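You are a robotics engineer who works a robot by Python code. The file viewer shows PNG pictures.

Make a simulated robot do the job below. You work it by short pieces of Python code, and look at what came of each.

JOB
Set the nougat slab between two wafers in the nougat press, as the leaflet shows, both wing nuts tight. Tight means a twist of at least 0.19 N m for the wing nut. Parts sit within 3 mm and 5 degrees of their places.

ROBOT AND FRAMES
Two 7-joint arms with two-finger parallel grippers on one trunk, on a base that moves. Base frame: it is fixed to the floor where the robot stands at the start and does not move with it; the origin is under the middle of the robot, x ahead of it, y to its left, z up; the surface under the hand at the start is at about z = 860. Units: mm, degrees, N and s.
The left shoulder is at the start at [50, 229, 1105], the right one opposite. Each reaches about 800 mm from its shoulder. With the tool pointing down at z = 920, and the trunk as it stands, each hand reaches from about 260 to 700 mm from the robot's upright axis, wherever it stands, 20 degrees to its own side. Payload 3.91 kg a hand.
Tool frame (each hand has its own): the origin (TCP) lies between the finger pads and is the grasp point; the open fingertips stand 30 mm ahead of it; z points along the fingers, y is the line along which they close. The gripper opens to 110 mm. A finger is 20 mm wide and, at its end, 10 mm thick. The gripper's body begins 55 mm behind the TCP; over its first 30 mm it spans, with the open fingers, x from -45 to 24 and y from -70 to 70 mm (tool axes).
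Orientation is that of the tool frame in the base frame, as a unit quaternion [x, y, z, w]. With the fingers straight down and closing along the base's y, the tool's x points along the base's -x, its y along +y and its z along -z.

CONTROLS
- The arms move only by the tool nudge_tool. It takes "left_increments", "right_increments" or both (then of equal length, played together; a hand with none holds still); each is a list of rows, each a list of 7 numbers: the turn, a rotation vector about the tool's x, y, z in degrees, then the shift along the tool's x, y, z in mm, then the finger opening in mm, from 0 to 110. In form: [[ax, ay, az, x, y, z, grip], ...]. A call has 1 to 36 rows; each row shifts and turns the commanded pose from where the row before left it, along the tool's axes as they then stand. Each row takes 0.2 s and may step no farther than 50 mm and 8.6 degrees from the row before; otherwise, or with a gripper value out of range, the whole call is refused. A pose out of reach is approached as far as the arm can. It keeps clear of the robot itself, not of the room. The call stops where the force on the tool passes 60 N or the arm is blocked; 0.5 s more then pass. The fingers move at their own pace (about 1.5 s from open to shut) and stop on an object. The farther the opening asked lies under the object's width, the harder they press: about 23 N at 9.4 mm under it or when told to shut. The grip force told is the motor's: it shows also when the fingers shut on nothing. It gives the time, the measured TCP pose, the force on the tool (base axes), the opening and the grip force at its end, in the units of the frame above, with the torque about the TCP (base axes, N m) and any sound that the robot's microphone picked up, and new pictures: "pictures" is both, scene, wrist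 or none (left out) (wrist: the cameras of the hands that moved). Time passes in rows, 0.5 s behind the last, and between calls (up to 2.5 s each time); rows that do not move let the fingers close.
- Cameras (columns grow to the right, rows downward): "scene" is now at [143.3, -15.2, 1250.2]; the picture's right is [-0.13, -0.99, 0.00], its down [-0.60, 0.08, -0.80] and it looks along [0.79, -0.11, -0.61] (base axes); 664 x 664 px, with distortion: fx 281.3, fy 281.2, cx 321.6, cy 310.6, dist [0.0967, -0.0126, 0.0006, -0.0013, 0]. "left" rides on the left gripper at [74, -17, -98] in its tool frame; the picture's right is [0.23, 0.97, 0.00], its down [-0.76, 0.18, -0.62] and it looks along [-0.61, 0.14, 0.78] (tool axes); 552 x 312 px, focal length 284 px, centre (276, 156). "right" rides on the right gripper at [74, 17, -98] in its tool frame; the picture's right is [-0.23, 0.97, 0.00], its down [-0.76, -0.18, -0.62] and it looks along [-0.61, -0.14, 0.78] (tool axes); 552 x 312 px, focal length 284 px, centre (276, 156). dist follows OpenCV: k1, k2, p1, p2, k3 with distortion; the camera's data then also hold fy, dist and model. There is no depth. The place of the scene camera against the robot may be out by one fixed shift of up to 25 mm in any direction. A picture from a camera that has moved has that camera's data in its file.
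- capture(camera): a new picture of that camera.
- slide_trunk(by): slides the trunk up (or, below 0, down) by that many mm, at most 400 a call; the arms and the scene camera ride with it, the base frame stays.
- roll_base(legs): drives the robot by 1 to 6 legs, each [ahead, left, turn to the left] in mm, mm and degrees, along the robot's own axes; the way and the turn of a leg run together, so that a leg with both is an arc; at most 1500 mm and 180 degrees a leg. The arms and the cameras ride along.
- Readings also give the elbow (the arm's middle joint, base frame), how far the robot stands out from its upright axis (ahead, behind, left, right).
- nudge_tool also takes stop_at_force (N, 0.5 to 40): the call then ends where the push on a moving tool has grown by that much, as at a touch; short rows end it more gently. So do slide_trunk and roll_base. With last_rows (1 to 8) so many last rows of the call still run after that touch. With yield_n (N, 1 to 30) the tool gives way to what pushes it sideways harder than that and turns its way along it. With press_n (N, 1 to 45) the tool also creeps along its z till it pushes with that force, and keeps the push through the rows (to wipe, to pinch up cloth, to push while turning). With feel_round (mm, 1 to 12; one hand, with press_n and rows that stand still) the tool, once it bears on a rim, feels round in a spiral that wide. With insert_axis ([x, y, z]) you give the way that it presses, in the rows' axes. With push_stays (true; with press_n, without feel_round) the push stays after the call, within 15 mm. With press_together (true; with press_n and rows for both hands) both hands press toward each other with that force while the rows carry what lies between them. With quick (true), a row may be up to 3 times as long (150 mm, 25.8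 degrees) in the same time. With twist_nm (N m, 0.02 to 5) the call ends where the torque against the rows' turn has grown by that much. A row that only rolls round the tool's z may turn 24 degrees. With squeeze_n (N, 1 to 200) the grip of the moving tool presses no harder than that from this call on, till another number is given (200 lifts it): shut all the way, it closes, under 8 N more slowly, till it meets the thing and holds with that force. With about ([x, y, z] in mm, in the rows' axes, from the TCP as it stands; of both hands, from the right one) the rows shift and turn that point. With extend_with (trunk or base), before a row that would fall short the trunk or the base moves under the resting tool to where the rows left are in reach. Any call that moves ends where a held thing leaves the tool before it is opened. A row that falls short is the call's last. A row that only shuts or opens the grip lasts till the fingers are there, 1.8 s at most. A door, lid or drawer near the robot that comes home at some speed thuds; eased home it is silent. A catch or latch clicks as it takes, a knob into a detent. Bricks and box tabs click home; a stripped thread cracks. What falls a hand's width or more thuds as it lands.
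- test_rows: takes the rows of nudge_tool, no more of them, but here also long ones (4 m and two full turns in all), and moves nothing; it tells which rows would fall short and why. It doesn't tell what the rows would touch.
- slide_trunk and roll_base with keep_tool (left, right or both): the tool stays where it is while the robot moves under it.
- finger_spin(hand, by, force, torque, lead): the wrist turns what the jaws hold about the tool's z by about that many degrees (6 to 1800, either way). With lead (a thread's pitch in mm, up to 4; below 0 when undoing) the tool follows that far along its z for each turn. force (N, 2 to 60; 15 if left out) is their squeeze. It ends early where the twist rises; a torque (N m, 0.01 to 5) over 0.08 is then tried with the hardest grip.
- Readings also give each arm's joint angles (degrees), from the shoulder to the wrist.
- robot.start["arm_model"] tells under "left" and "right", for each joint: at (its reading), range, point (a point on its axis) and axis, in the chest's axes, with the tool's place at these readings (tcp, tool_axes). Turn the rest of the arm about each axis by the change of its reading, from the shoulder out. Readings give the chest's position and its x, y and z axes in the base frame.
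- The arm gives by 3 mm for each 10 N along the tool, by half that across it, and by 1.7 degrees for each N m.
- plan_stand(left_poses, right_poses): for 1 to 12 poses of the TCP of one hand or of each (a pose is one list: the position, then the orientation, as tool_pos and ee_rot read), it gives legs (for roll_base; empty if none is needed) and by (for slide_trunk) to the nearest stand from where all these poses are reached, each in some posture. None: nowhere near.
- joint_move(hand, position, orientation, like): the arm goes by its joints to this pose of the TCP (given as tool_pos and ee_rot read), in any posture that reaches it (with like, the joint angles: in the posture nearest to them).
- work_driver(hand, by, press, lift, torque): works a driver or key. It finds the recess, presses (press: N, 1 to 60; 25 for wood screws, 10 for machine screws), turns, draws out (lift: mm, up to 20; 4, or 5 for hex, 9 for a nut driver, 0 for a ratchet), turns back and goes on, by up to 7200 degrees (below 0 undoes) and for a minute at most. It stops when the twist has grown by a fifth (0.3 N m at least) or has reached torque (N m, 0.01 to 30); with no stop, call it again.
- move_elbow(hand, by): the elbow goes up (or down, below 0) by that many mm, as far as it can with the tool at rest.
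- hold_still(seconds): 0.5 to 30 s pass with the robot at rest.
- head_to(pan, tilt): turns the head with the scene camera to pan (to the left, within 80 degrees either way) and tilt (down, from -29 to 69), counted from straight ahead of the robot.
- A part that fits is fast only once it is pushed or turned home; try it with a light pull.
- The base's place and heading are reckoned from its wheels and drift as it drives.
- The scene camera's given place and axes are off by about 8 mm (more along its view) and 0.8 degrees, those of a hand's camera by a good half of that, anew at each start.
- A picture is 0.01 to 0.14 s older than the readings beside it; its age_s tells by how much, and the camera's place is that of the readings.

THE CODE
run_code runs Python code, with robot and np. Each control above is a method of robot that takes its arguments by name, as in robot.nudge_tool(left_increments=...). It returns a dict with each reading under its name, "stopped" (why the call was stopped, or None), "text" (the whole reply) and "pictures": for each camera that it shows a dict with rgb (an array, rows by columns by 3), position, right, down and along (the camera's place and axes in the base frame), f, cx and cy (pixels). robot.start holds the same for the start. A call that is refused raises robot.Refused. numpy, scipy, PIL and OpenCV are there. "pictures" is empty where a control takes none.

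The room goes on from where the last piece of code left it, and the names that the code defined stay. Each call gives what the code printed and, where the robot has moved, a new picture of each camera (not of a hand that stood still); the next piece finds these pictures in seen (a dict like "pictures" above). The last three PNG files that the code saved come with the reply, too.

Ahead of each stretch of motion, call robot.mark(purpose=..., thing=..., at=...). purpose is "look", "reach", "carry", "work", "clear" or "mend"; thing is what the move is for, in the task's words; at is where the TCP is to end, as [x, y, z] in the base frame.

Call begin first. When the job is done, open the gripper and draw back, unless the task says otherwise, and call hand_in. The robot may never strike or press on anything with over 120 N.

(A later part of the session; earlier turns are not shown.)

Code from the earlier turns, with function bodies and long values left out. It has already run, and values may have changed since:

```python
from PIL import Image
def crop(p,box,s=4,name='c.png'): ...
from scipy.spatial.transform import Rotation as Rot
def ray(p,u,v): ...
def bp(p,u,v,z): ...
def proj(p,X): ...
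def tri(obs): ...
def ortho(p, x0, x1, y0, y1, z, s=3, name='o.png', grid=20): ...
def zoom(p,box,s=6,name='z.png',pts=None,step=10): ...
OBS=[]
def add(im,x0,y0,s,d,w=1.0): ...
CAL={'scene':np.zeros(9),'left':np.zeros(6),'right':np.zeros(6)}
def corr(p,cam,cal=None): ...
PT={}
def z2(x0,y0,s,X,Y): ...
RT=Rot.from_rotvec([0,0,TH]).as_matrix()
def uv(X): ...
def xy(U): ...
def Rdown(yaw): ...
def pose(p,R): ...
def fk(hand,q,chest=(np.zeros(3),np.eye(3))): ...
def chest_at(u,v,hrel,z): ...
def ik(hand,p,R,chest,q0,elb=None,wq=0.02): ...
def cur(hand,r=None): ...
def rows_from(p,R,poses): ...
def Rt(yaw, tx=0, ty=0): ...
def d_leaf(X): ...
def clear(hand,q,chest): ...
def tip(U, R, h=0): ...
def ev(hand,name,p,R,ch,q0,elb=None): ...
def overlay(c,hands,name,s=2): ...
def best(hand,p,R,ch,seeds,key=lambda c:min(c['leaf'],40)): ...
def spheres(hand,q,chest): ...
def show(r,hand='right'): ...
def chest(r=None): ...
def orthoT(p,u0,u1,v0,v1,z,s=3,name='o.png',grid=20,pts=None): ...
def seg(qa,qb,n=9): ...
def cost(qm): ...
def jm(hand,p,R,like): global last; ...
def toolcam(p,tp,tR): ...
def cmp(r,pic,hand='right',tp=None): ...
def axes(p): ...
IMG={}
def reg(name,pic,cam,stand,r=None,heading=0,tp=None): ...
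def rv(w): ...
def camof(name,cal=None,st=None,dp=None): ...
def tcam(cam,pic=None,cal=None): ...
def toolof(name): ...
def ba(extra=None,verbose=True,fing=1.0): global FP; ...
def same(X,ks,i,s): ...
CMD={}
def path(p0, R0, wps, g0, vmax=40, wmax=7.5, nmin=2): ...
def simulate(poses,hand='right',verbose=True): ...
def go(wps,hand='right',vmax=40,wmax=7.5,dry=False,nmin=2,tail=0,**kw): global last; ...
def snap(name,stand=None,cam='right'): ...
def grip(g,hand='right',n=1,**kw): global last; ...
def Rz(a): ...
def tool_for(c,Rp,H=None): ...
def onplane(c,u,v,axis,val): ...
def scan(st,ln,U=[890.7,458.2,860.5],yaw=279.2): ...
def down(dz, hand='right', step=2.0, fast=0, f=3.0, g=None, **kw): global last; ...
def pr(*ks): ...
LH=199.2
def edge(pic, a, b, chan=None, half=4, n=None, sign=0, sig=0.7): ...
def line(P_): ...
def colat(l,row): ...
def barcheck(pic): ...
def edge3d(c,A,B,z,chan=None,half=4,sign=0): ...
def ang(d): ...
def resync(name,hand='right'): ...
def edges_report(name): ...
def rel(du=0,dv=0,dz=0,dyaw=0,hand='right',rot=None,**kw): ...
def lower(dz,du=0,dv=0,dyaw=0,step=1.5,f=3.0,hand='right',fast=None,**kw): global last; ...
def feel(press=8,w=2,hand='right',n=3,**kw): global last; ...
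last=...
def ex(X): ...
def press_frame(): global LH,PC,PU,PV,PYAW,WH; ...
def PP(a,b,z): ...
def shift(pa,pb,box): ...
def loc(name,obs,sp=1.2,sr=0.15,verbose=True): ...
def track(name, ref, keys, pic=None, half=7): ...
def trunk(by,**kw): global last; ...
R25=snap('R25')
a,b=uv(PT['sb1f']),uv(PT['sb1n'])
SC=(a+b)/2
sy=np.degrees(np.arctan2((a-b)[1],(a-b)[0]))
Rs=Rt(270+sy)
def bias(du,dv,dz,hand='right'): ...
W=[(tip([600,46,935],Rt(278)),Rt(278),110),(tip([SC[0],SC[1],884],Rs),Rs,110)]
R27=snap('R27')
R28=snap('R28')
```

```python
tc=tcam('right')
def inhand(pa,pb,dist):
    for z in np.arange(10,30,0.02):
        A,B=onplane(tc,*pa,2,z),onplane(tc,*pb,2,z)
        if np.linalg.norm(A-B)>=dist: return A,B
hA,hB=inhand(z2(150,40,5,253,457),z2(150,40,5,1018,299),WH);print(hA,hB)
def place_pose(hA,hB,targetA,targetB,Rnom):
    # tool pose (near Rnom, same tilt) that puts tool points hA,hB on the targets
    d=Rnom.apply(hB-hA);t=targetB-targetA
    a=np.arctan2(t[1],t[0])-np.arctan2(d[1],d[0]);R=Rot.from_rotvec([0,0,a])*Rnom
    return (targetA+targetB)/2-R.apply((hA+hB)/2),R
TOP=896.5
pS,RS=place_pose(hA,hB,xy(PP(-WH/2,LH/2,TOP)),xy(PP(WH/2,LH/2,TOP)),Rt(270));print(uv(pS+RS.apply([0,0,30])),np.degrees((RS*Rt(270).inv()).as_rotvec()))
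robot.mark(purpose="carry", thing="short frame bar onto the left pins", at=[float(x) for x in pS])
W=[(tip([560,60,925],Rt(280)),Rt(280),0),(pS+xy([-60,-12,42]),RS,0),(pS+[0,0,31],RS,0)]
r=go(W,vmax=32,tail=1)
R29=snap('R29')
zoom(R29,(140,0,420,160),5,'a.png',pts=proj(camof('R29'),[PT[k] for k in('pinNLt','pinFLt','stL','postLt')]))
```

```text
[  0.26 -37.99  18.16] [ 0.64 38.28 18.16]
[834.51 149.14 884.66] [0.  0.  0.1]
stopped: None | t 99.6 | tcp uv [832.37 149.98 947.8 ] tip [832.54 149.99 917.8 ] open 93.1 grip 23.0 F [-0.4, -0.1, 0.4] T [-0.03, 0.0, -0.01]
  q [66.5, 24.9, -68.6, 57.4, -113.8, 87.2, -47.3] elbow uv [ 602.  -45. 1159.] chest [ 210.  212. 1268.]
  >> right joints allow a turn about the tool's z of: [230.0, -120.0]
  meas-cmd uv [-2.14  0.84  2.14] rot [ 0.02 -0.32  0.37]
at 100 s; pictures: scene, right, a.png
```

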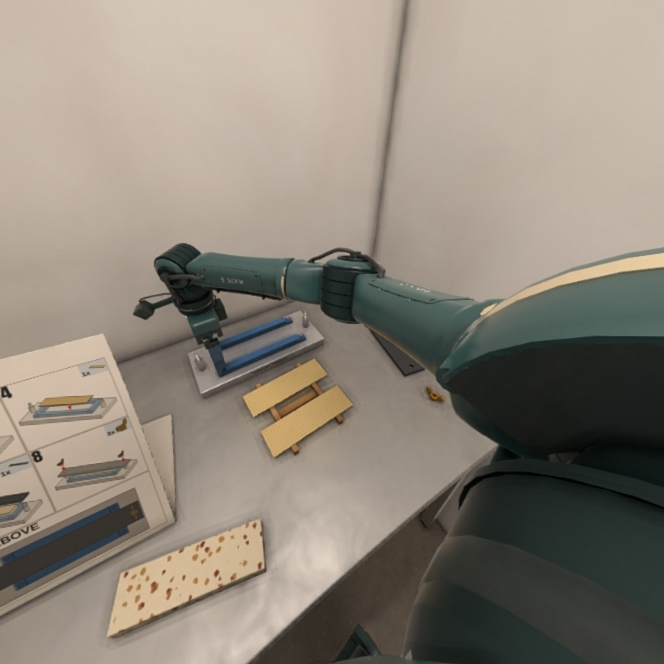

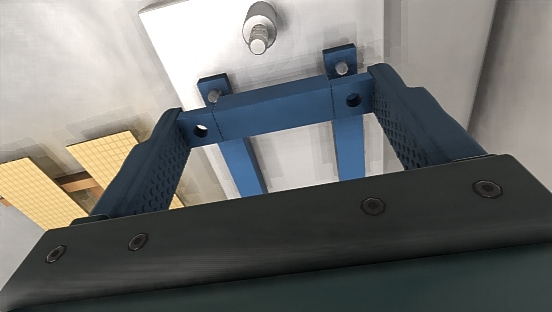

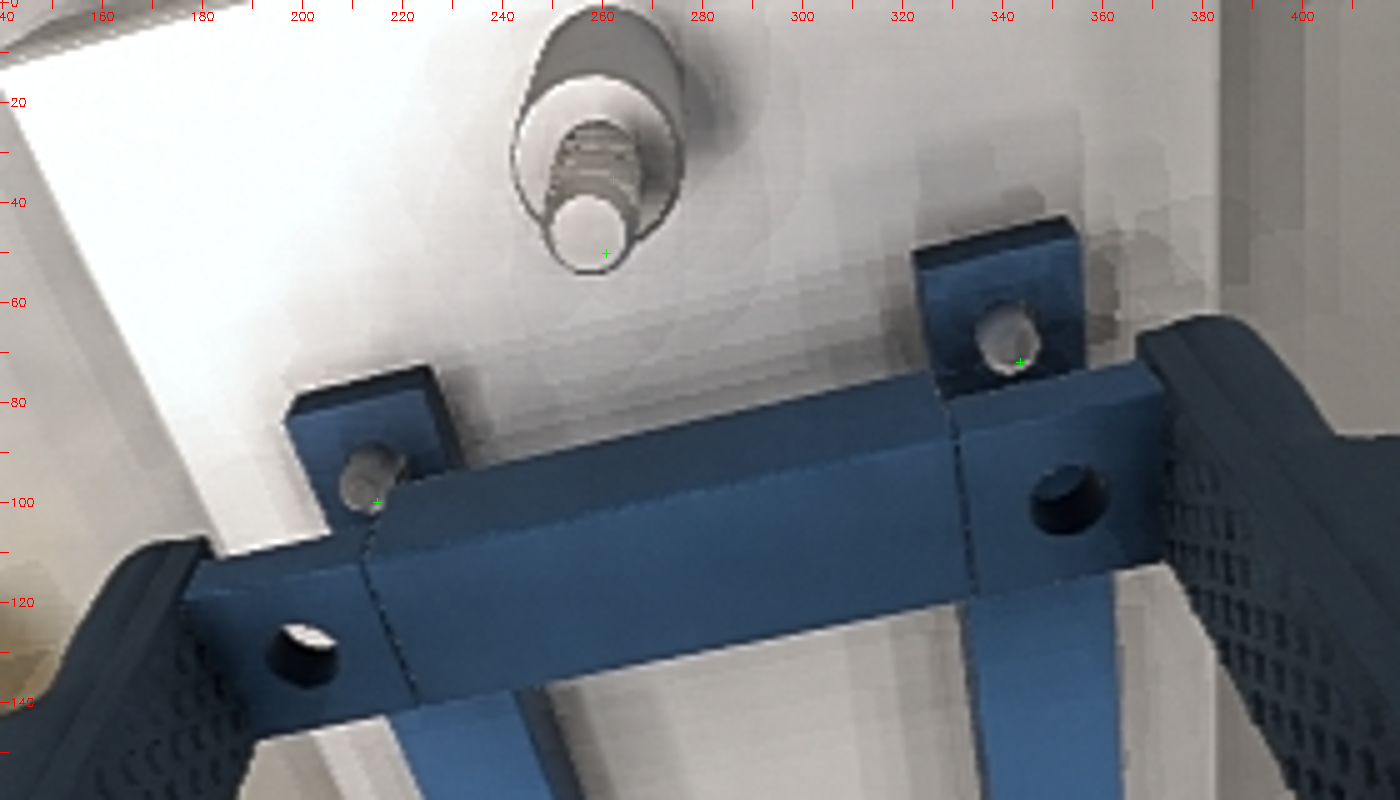

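```python
add('R29',140,0,5,dict(pinNLt=(367,494),pinFLt=(1011,353),stL=(589,234),postLt=(597,159)),1.3)
add('R25',80,110,4,dict(pinNRt=(874,222),pinFRt=(1215,161),w1NR=(104,321),w1FR=(285,281)),0.8)
c=camof('R26')
for k,P_ in(('sb1f',(526.1,51.8)),('sb1n',(452.2,34.0))):
    h=proj(c,xy([*P_,874.6]))[0];OBS.append(('R26',k,h[0],h[1],1.0))
ba(ex,verbose=False);press_frame();pr('pinNRb','stL','stR','postLt','nNRb','sb1f','w1NL');print(CAL['right'],[(n,uv(IMG[n]['dp'][:3])) for n in('R29','R25','R26','R22','R20')])
tc=tcam('right');hA,hB=inhand(z2(150,40,5,253,457),z2(150,40,5,1018,299),WH)
pS,RS=place_pose(hA,hB,xy(PP(-WH/2,LH/2,TOP)),xy(PP(WH/2,LH/2,TOP)),Rt(270));print(uv(pS+RS.apply([0,0,30])))
RSc=Rot.from_rotvec(xy(np.radians([0,0.2,-0.25])))*RS
r=go([(pS+[0,0,9],RSc,0)],vmax=6,tail=1)
R30=snap('R30')
zoom(R30,(140,0,420,160),5,'a.png',pts=proj(camof('R30'),[PT[k] for k in('pinNLt','pinFLt','stL','postLt')]))
```

```text
press [835.02  51.62 896.  ] 0.5298534527371196 198.49521017761836 76.18426394641824
pinNRb [797.85 -47.97 882.26]; stL [833.83 184.26 931.12]; stR [836.21 -80.99 931.07]; postLt [833.81 184.28 910.17]; nNRb [455.31 185.04 859.63]; sb1f [526.13  51.6  874.71]; w1NL [575.58 122.01 875.21]; 
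[ 0.73  5.77  0.1  -0.16  0.43  0.01] [('R29', array([ 0.37, -0.3 , -0.2 ])), ('R25', array([-0.16, -0.06,  0.01])), ('R26', array([-0.07, -0.11,  0.22])), ('R22', array([-0.31, -0.21,  0.02])), ('R20', array([0.08, 0.61, 0.19]))]
[833.94 150.31 884.46]
stopped: None | t 101.3 | tcp uv [832.73 149.63 928.5 ] tip [832.9  149.64 898.5 ] open 93.1 grip 23.0 F [0.4, 0.7, 3.6] T [-0.05, -0.2, 0.04]
  q [65.2, 23.7, -69.3, 54.9, -114.5, 84.7, -47.7] elbow uv [ 598.  -36. 1151.] chest [ 209.  212. 1268.]
  >> right joints allow a turn about the tool's z of: [230.0, -120.0]
  meas-cmd uv [-1.21 -0.69  5.04] rot [ 0.02 -0.52  0.09]
at 101 s; pictures: scene, right, a.png
```

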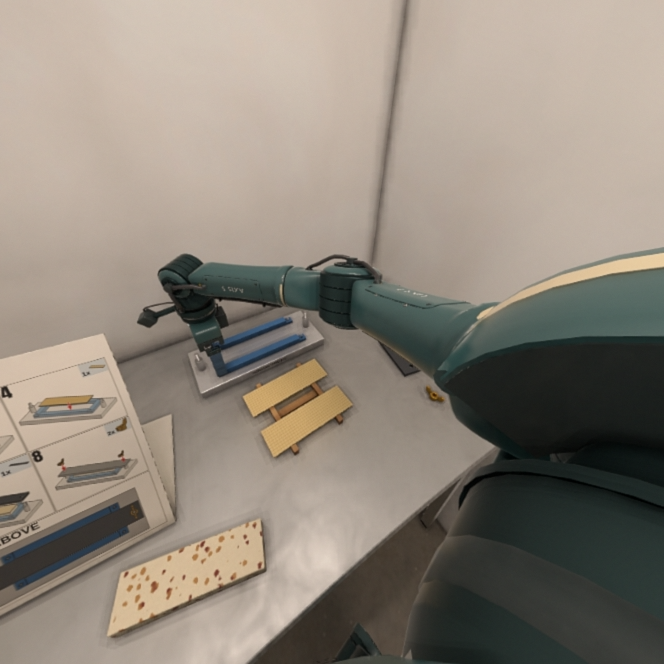

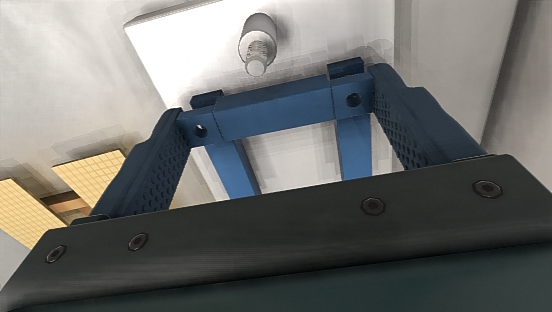

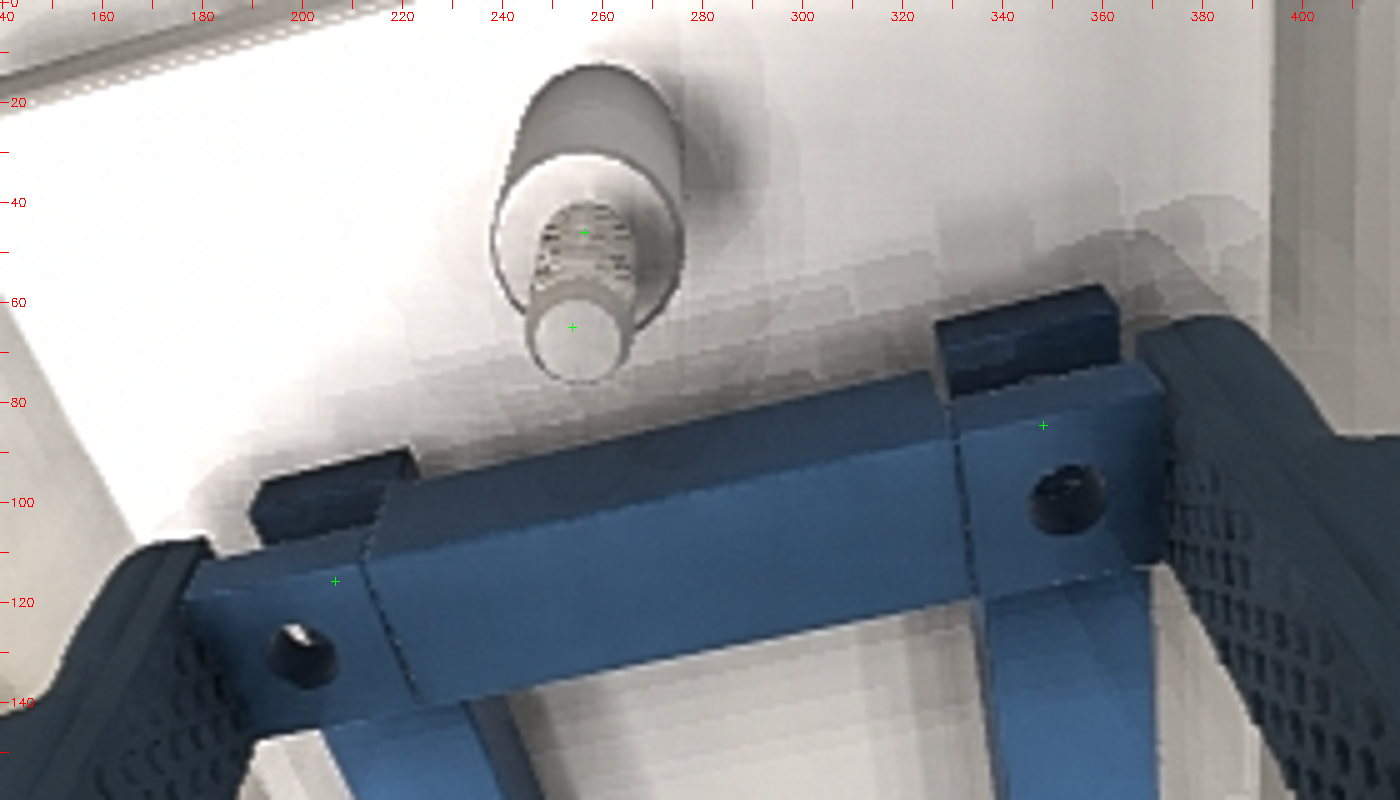

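```python
# tab corners of the two long bars, from the higher picture
c=camof('R29')
for k,a in dict(tNa=(287,417),tNb=(428,381),tFa=(916,268),tFb=(1079,232)).items(): PT[k]=bp(c,*z2(140,0,5,*a),889.3)
pr('tNa','tNb','tFa','tFb','pinNLt','pinFLt')
loc('R30',[('stL',z2(140,0,5,578,341)),('postLt',z2(140,0,5,587,243)),('tNa',z2(140,0,5,252,508)),('tFa',z2(140,0,5,939,340)),('tFb',z2(140,0,5,1116,303))],sp=1.5,sr=.1)
p,R=toolof('R30');print('tip',uv(p+R.apply([0,0,30])),'holes',uv(p+R.apply(hA)),uv(p+R.apply(hB)))
print('cmd tip',uv(CMD['right'][0]+CMD['right'][1].apply([0,0,30])))
```

```text
tNa [788.08 159.08 889.3 ]; tNb [805.94 159.67 889.3 ]; tFa [863.53 160.29 889.3 ]; tFb [881.59 160.3  889.3 ]; pinNLt [796.02 150.52 895.99]; pinFLt [872.2  151.22 896.03]; 
R30 dp uv [-0.06  1.04  0.2 ] [-0.04 -0.1  -0.05] res [[-0.3, -0.2], [0.1, 0.2], [0.1, -0.3], [-0.1, 0.5], [0.3, -0.1]]
tip [833.18 151.02 898.54] holes [795.13 151.36 910.2 ] [871.32 151.8  910.97]
cmd tip [833.83 150.32 893.46]
at 101 s; pictures: none, as the robot has not moved
```

```python
robot.mark(purpose="work", thing="short frame bar onto the left pins", at=[float(x) for x in pS])
p,R,g=CMD['right']
Rn=Rot.from_rotvec(xy(np.radians([0,0.2,0])))*R
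r=go([(p+xy([0.4,0.3,4.5]),Rn,0),(p+xy([1.1,1.5,5]),Rn,0)],vmax=4)
r=lower(6.5,step=0.9,f=2.5)
R31=snap('R31')
zoom(R31,(140,0,420,160),5,'a.png',pts=proj(camof('R31'),[PT[k] for k in('stL','postLt','tNa','tFa','tFb')]))
```

```text
stopped: None | t 102.2 | tcp uv [834.98 151.48 929.3 ] tip [834.98 151.48 899.3 ] open 93.1 grip 22.9 F [0.3, 1.4, -1.1] T [0.0, -0.02, -0.01]
  q [65.6, 23.3, -69.3, 54.0, -114.1, 85.2, -48.0] elbow uv [ 602.  -33. 1154.] chest [ 210.  212. 1268.]
  >> right joints allow a turn about the tool's z of: [230.0, -120.0]
  meas-cmd uv [-0.05 -0.33  0.84] rot [-0.   -0.4  -0.08]
stopped: None | t 104.3 | tcp uv [835.31 152.64 924.  ] tip [835.36 152.6  894.  ] open 93.1 grip 23.6 F [-0.7, 0.6, 2.0] T [-0.03, -0.06, -0.03]
  q [65.3, 22.5, -69.5, 52.8, -114.4, 84.3, -48.5] elbow uv [ 600.  -32. 1152.] chest [ 210.  212. 1268.]
  >> right joints allow a turn about the tool's z of: [230.0, -120.0]
at 104 s; pictures: scene, right, a.png
```

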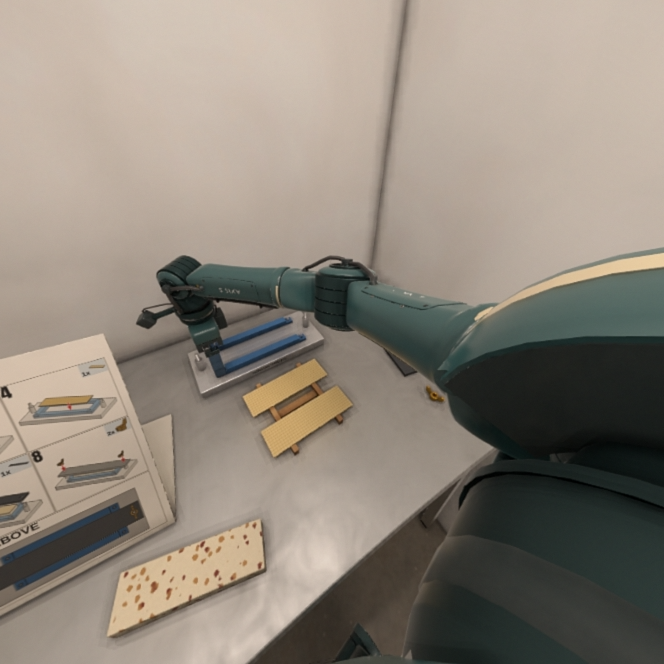

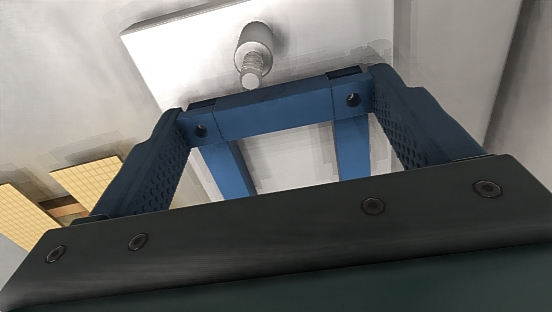

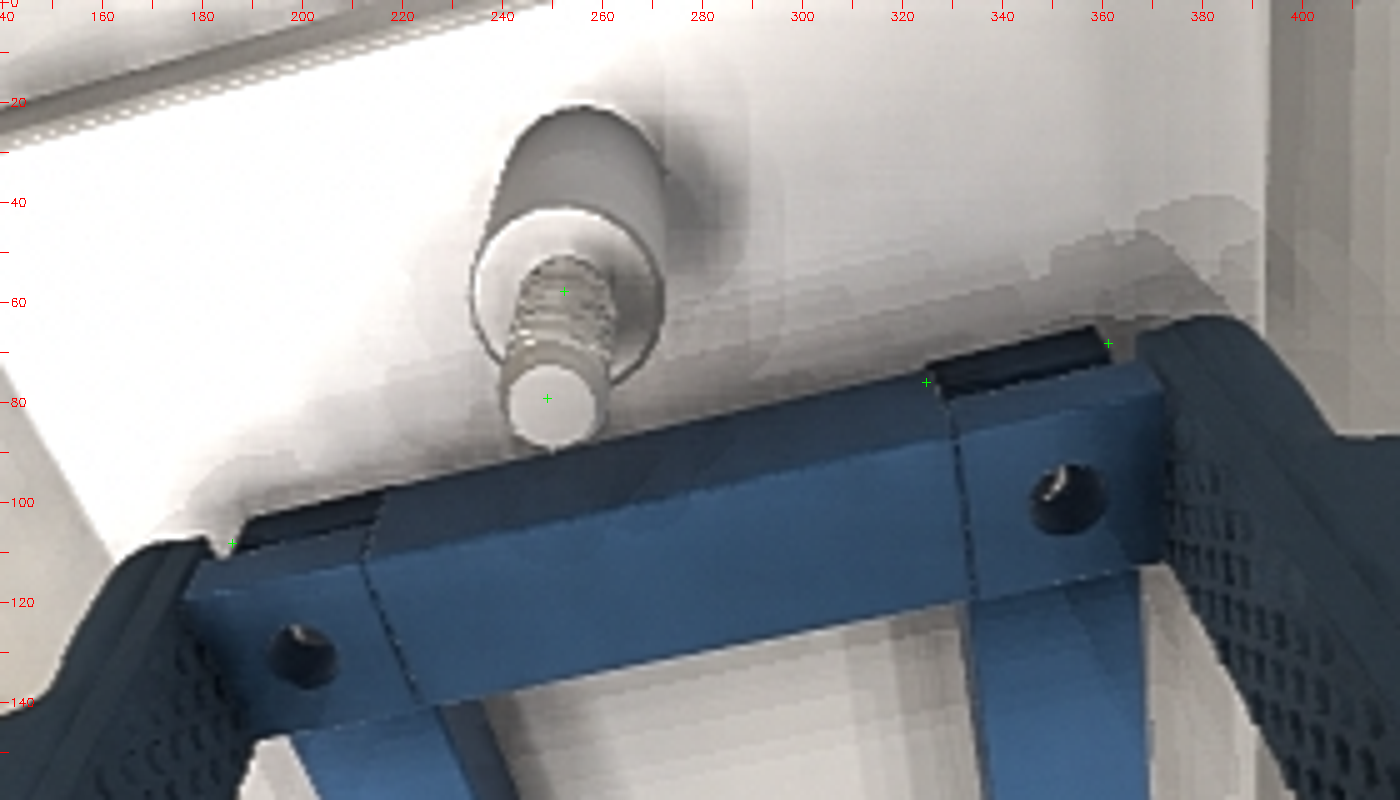

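```python
loc('R31',[('stL',z2(140,0,5,553,406)),('postLt',z2(140,0,5,567,300))],sp=1.0,sr=.1)
p,R=toolof('R31');print('tip',uv(p+R.apply([0,0,30])),'holes-pins',uv(p+R.apply(hA)-PT['pinNLt']),uv(p+R.apply(hB)-PT['pinFLt']))
r=rel(-0.9,-2.2,0.6,vmax=1.2)
r=lower(6,step=0.8,f=4)
R32=snap('R32')
zoom(R32,(140,0,420,160),5,'a.png',pts=proj(camof('R32'),[PT[k] for k in('stL','postLt','pinNLt','pinFLt')]))
```

```text
R31 dp uv [-0.12  0.72  0.15] [ 0.01 -0.03  0.  ] res [[-0.2, 0.1], [0.2, -0.2]]
tip [835.23 153.63 894.23] holes-pins [ 1.26  3.48 10.17] [ 1.27  3.19 10.34]
stopped: None | t 105.5 | tcp uv [834.59 150.01 924.2 ] tip [834.54 150.13 894.2 ] open 93.1 grip 23.2 F [1.0, 3.6, -1.2] T [0.15, 0.02, 0.17]
  q [65.1, 23.3, -69.4, 53.7, -114.0, 84.3, -48.9] elbow uv [ 598.  -33. 1148.] chest [ 210.  213. 1268.]
  >> right joints allow a turn about the tool's z of: [240.0, -120.0]
  meas-cmd uv [0.46 0.39 1.64] rot [ 0.24 -0.3   0.41]
stopped: stopped in row 8 (right hand): the force on the tool changed by as much as was asked; the commanded pose now lies on the row's line, as far along as the tool got | t 107.8 | tcp uv [832.75 148.12 921.3 ] tip [832.75 148.2  891.3 ] open 93.1 grip 22.4 F [1.8, 2.9, -0.8] T [0.05, -0.04, 0.09]
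  q [64.8, 23.3, -69.5, 53.7, -114.2, 83.9, -48.8] elbow uv [ 599.  -33. 1151.] chest [ 210.  212. 1268.]
  >> right joints allow a turn about the tool's z of: [240.0, -120.0]
  >> stopped in row 8 (right hand): the force on the tool changed by as much as was asked; the commanded pose now lies on the row's line, as far along as the tool got
at 108 s; pictures: scene, right, a.png
```

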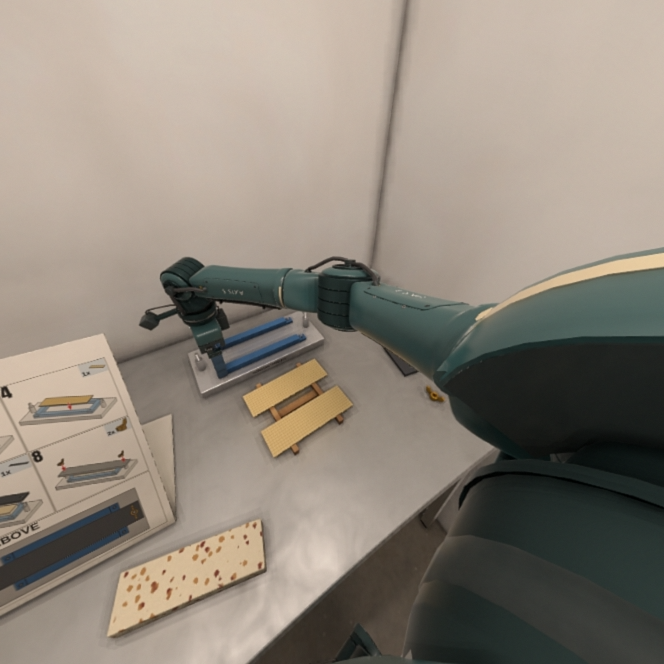

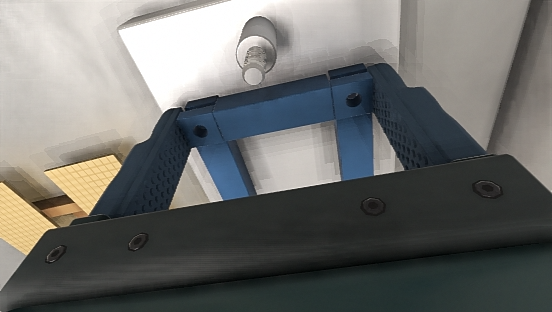

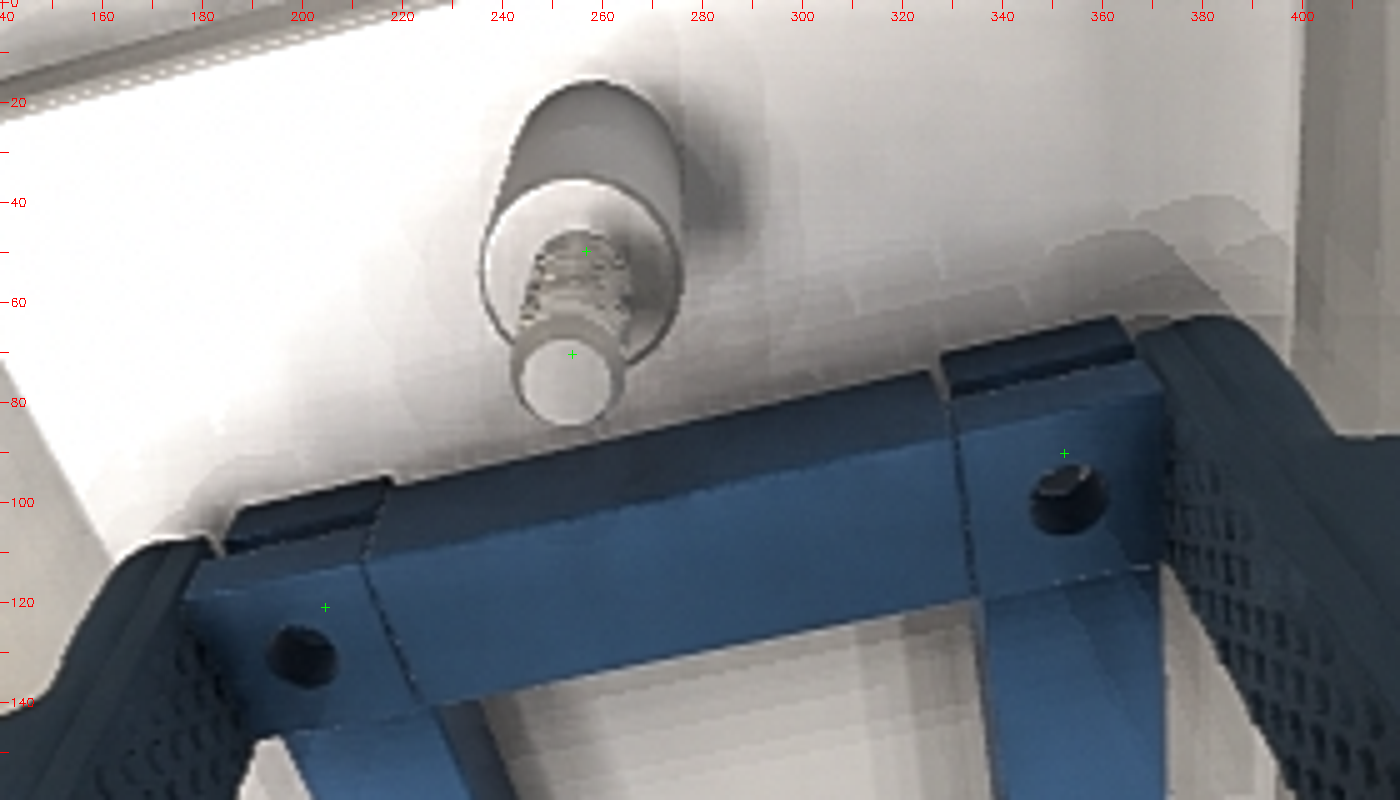

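```python
loc('R32',[('stL',z2(140,0,5,567,382)),('postLt',z2(140,0,5,581,273))],sp=3,sr=.1)
p,R=toolof('R32');print('tip',uv(p+R.apply([0,0,30])),'holes-pins',uv(p+R.apply(hA)-PT['pinNLt']),uv(p+R.apply(hB)-PT['pinFLt']))
S18=snap('S18',cam='scene');L4=snap('L4',cam='left')
Sh=seen['scene']
zoom(S18,(175,310,275,405),10,'a.png');zoom(L4,(60,0,170,100),9,'b.png')
Image.fromarray(np.hstack([zoom(R32,(165,85,235,150),10,None),zoom(R32,(315,55,385,120),10,None)])).save('c.png')
```

```text
R32 dp uv [ 0.57  1.02 -1.75] [-0.01 -0.01 -0.  ] res [[-0.1, -0.1], [0.1, 0.1]]
tip [833.24 150.5  889.61] holes-pins [-0.73 -0.01  5.55] [-0.72  0.32  5.72]
at 108 s; pictures: a.png, b.png, c.png
```

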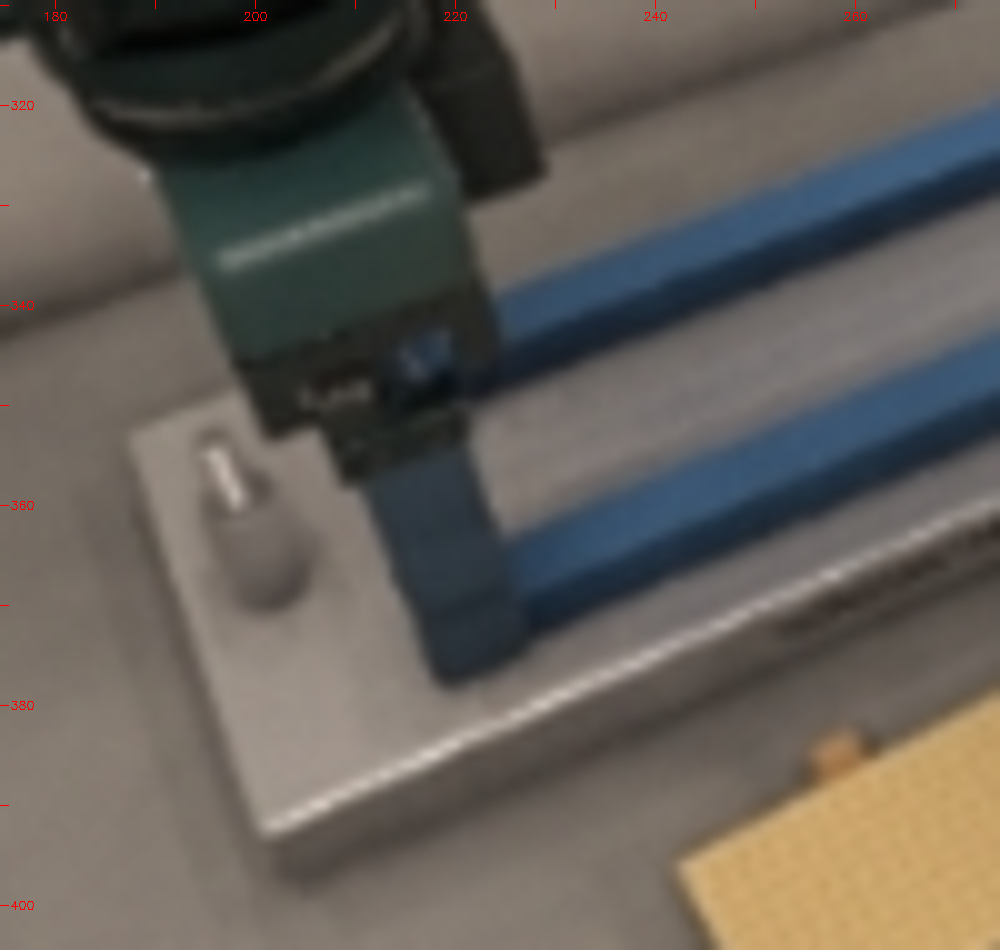

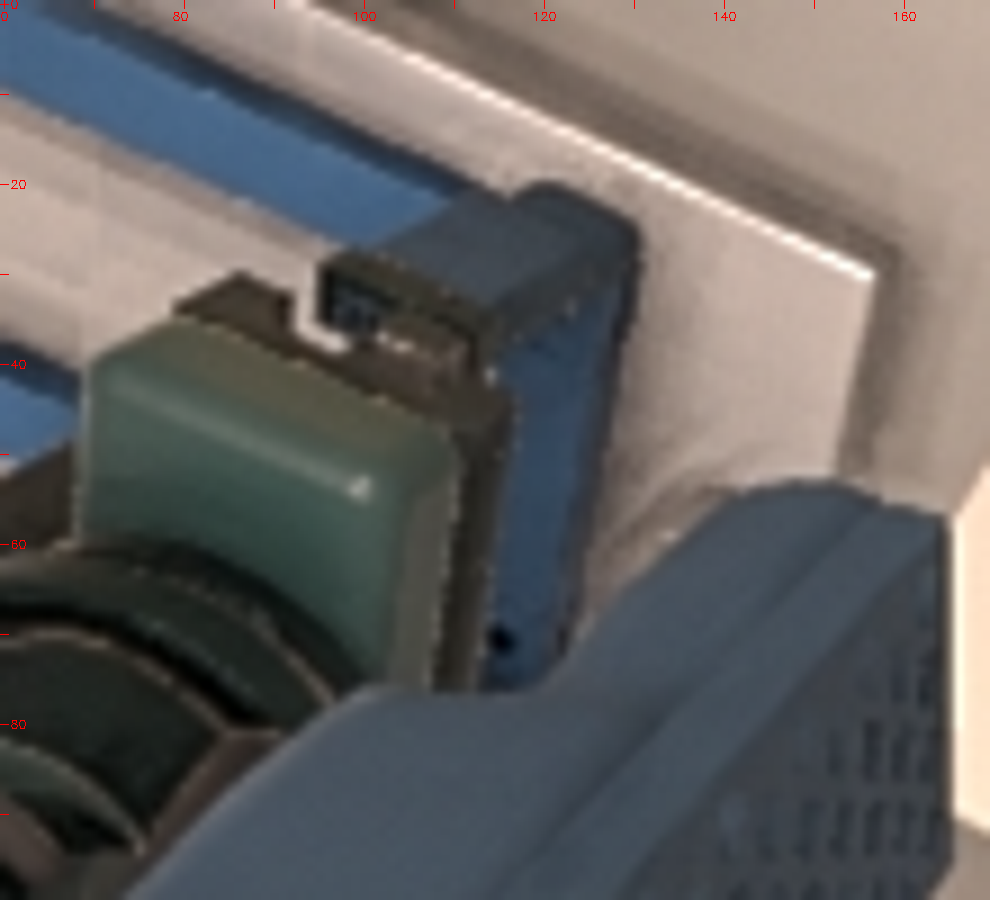

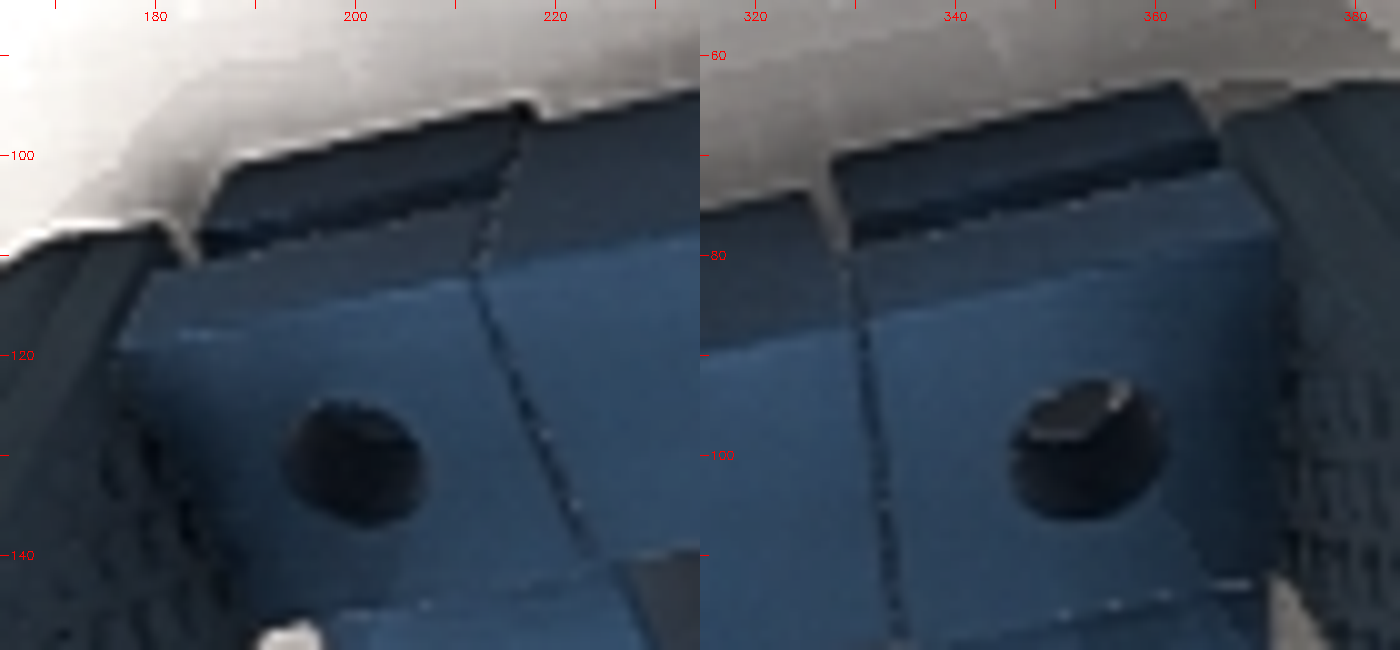

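```python
r=rel(0.5,1.0,0,nmin=1)
r=grip(106)
R33=snap('R33')
zoom(R33,(140,0,420,160),5,'a.png')
```

```text
stopped: None | t 108.1 | tcp uv [832.89 148.54 921.4 ] tip [832.85 148.5  891.4 ] open 93.1 grip 23.2 F [1.1, 0.6, 1.0] T [0.01, -0.01, 0.18]
  q [65.0, 22.9, -69.7, 53.0, -114.3, 84.2, -48.7] elbow uv [ 600.  -33. 1150.] chest [ 210.  212. 1268.]
  >> right joints allow a turn about the tool's z of: [230.0, -120.0]
  meas-cmd uv [-0.36 -0.57  0.1 ] rot [-0.25  0.06 -0.25]
stopped: None | t 108.6 | tcp uv [833.15 148.17 921.4 ] tip [833.07 148.17 891.4 ] open 106.3 grip 0.1 F [-0.7, 0.0, 0.9] T [-0.03, -0.02, -0.05]
  q [65.0, 22.8, -69.6, 52.8, -114.1, 84.2, -48.6] elbow uv [ 600.  -33. 1150.] chest [ 210.  212. 1268.]
  >> right joints allow a turn about the tool's z of: [230.0, -120.0]
at 109 s; pictures: scene, right, a.png
```

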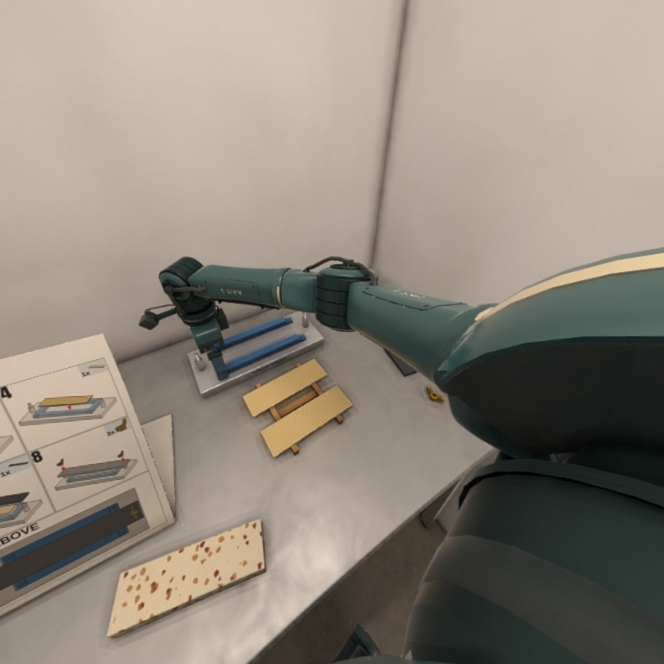

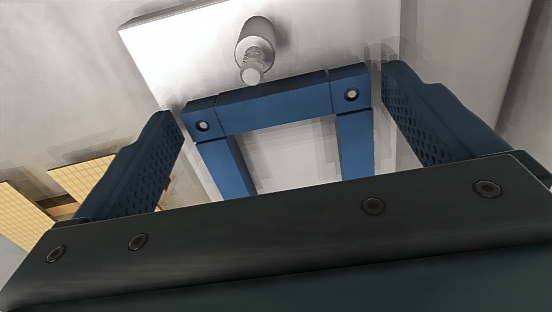

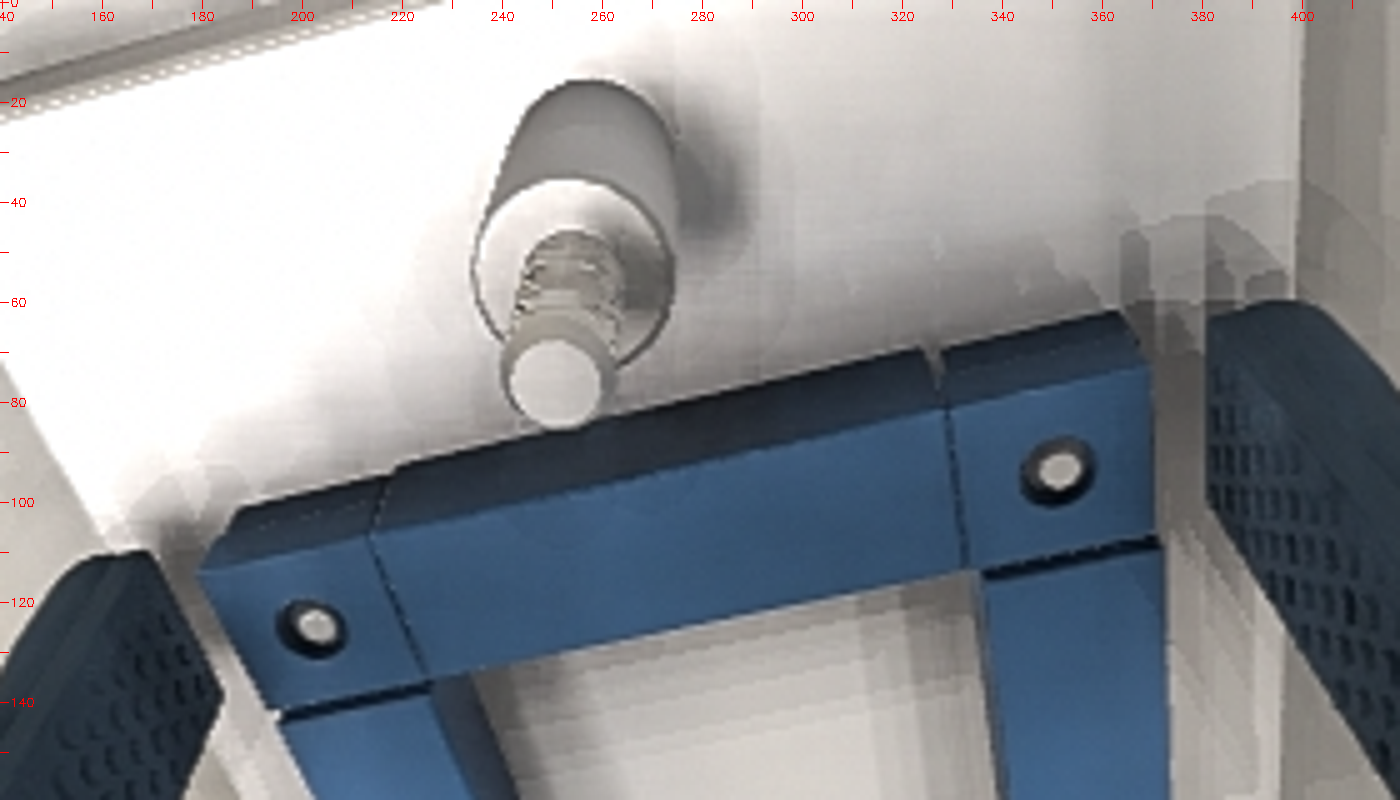

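```python
def clear(hand,q,chest):
    S=spheres(hand,q,chest);U=S[:,:3]@RT;r=S[:,3]
    return dict(leaf=(d_leaf(S[:,:3])-r).min().round(),back=(973-U[:,0]-r).min().round(),rw=(U[:,1]+405-r).min().round(),lw=(775-U[:,1]-r).min().round(),tab=(U[:,2]-860-r).min().round())
def spheres(hand,q,chest):
    P_,R_,pts,_=fk(hand,q,chest)
    S=[];sh,el,wr=pts[1],pts[3],pts[5]
    for t in np.linspace(0,1,7): S.append((*(sh+(el-sh)*t),60))
    for t in np.linspace(0.15,1,8): S.append((*(el+(wr-el)*t),48))
    S.append((*(P_+R_@[0,0,-140]),42))
    for x in(-24,24):
        for y in(-61,0,61):
            for z in(-55,-105): S.append((*(P_+R_@[x,y,z]),0))
    for y in(-30,30):
        for z in(-62,-100): S.append((*(P_+R_@[-45,y,z]),0))
    for y in(-OPEN/2-5,OPEN/2+5):
        for z in(21,-15,-50):S.append((*(P_+R_@[0,y,z]),10))
    S.append((*(P_+R_@[82,-17 if hand=='left' else 17,-110]),27))
    return np.array(S)
OPEN=110
a,b=uv(PT['sb2L']),uv(PT['sb2R']);S2C=(a+b)/2;s2y=np.degrees(np.arctan2(-(a-b)[0],(a-b)[1]));print(a,b,S2C,s2y)
c,C=chest()
for dz in(-80,-120,-160):
    for ln in(28,32,36):
        R=Rt(180+s2y,0,ln);ev('right',f'{dz} {ln}',tip([S2C[0]+3,S2C[1]-1,867],R),R,(c+[0,0,dz],C),[60,66,-69,46,-101,48,14])
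R=Rt(180+s2y,0,33);ev('right','high',tip([885,-300,1075],R),R,(c,C),[60,66,-69,46,-101,48,14])
```

```text
[ 939.97 -287.37  874.7 ] [ 917.61 -360.2   874.71] [ 928.79 -323.78  874.7 ] -17.064333505851547
-80 28     err   0.1 [ 70.  49. -66.  13. -98.  51.  -8.] elb [ 570. -160. 1121.] {'leaf': 376, 'back': 13, 'rw': 14, 'lw': 713, 'tab': 5}
-80 32     err   0.0 [ 65.  57. -67.  30. -99.  47.   3.] elb [ 541. -197. 1115.] {'leaf': 399, 'back': 18, 'rw': 14, 'lw': 713, 'tab': 5}
-80 36     err   0.0 [  61.   61.  -68.   38. -102.   41.   10.] elb [ 525. -214. 1114.] {'leaf': 406, 'back': 19, 'rw': 14, 'lw': 713, 'tab': 4}
-120 28    err   0.0 [  72.   55.  -68.   26. -101.   56.    0.] elb [ 554. -189. 1096.] {'leaf': 384, 'back': 13, 'rw': 14, 'lw': 713, 'tab': 5}
-120 32    err   0.0 [  68.   60.  -68.   36. -102.   51.    7.] elb [ 533. -211. 1092.] {'leaf': 394, 'back': 18, 'rw': 14, 'lw': 713, 'tab': 5}
-120 36    err   0.0 [  65.   64.  -67.   44. -104.   46.   12.] elb [ 517. -226. 1090.] {'leaf': 397, 'back': 19, 'rw': 14, 'lw': 713, 'tab': 4}
-160 28    err   0.0 [  76.   58.  -69.   30. -103.   61.    3.] elb [ 548. -199. 1073.] {'leaf': 379, 'back': 13, 'rw': 14, 'lw': 713, 'tab': 5}
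-160 32    err   0.0 [  73.   63.  -68.   40. -104.   56.    8.] elb [ 529. -219. 1067.] {'leaf': 383, 'back': 18, 'rw': 14, 'lw': 713, 'tab': 5}
-160 36    err   0.0 [  69.   66.  -66.   47. -107.   52.   13.] elb [ 513. -232. 1064.] {'leaf': 385, 'back': 19, 'rw': 14, 'lw': 713, 'tab': 4}
high       err   0.0 [  70.   77.  -65.   68. -109.   62.   24.] elb [ 470. -266. 1245.] {'leaf': 444, 'back': 65, 'rw': 39, 'lw': 713, 'tab': 213}
at 109 s; pictures: none, as the robot has not moved
```

```python
R2s=Rt(180+s2y,0,30)
robot.mark(purpose="reach", thing="second short frame bar", at=[float(x) for x in tip([S2C[0]+3,S2C[1]-1,867],R2s)])
p0,Rc,g=CMD['right']
W=[(p0+xy([-5,-5,60]),Rc,108),(tip([820,-60,1030],Rt(225,0,12)),Rt(225,0,12),110),(tip([893,-304,1060],R2s),R2s,110)]
p_,R_,g_=CMD['right'];simulate(path(p_,R_,W,g_))
r=go(W,vmax=42,wmax=8)
r=trunk(-120)
R34=snap('R34')
orthoT(camof('R34'),830,1010,-440,-220,874.7,s=6,name='a.png',grid=10,pts=[a,b])
```

```text
sim: n 19 err 0.0 end q [  61.   71.  -49.   60. -113.   68.   18.] {'leaf': 109, 'back': 57, 'rw': 35, 'lw': 517, 'tab': 43}
stopped: None | t 112.6 | tcp uv [ 877.75 -298.44 1085.9 ] tip [ 891.99 -302.97 1059.89] open 109.0 grip 0.0 F [0.1, -0.6, 0.4] T [0.0, 0.01, 0.04]
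  q [59.5, 70.4, -47.4, 60.8, -114.6, 68.4, 18.5] elbow uv [ 487. -253. 1220.] chest [ 210.  212. 1268.]
  >> right joints allow a turn about the tool's z of: [160.0, -190.0]
  meas-cmd uv [-0.91  1.16 -0.08] rot [-0.11  0.16 -0.31]
stopped: None | t 114.6 | tcp uv [ 878.97 -297.75  967.  ] tip [ 893.19 -302.43  941.  ] open 109.0 grip 0.0 F [1.5, 0.2, -0.2] T [0.04, 0.01, 0.0]
  q [59.7, 70.4, -48.3, 61.0, -114.7, 68.0, 19.3] elbow uv [ 489. -250. 1104.] chest [ 209.  212. 1150.]
[-368.0, 135.0]
  meas-cmd [0.3  1.85 1.02]
at 115 s; pictures: scene, right, left, a.png
```

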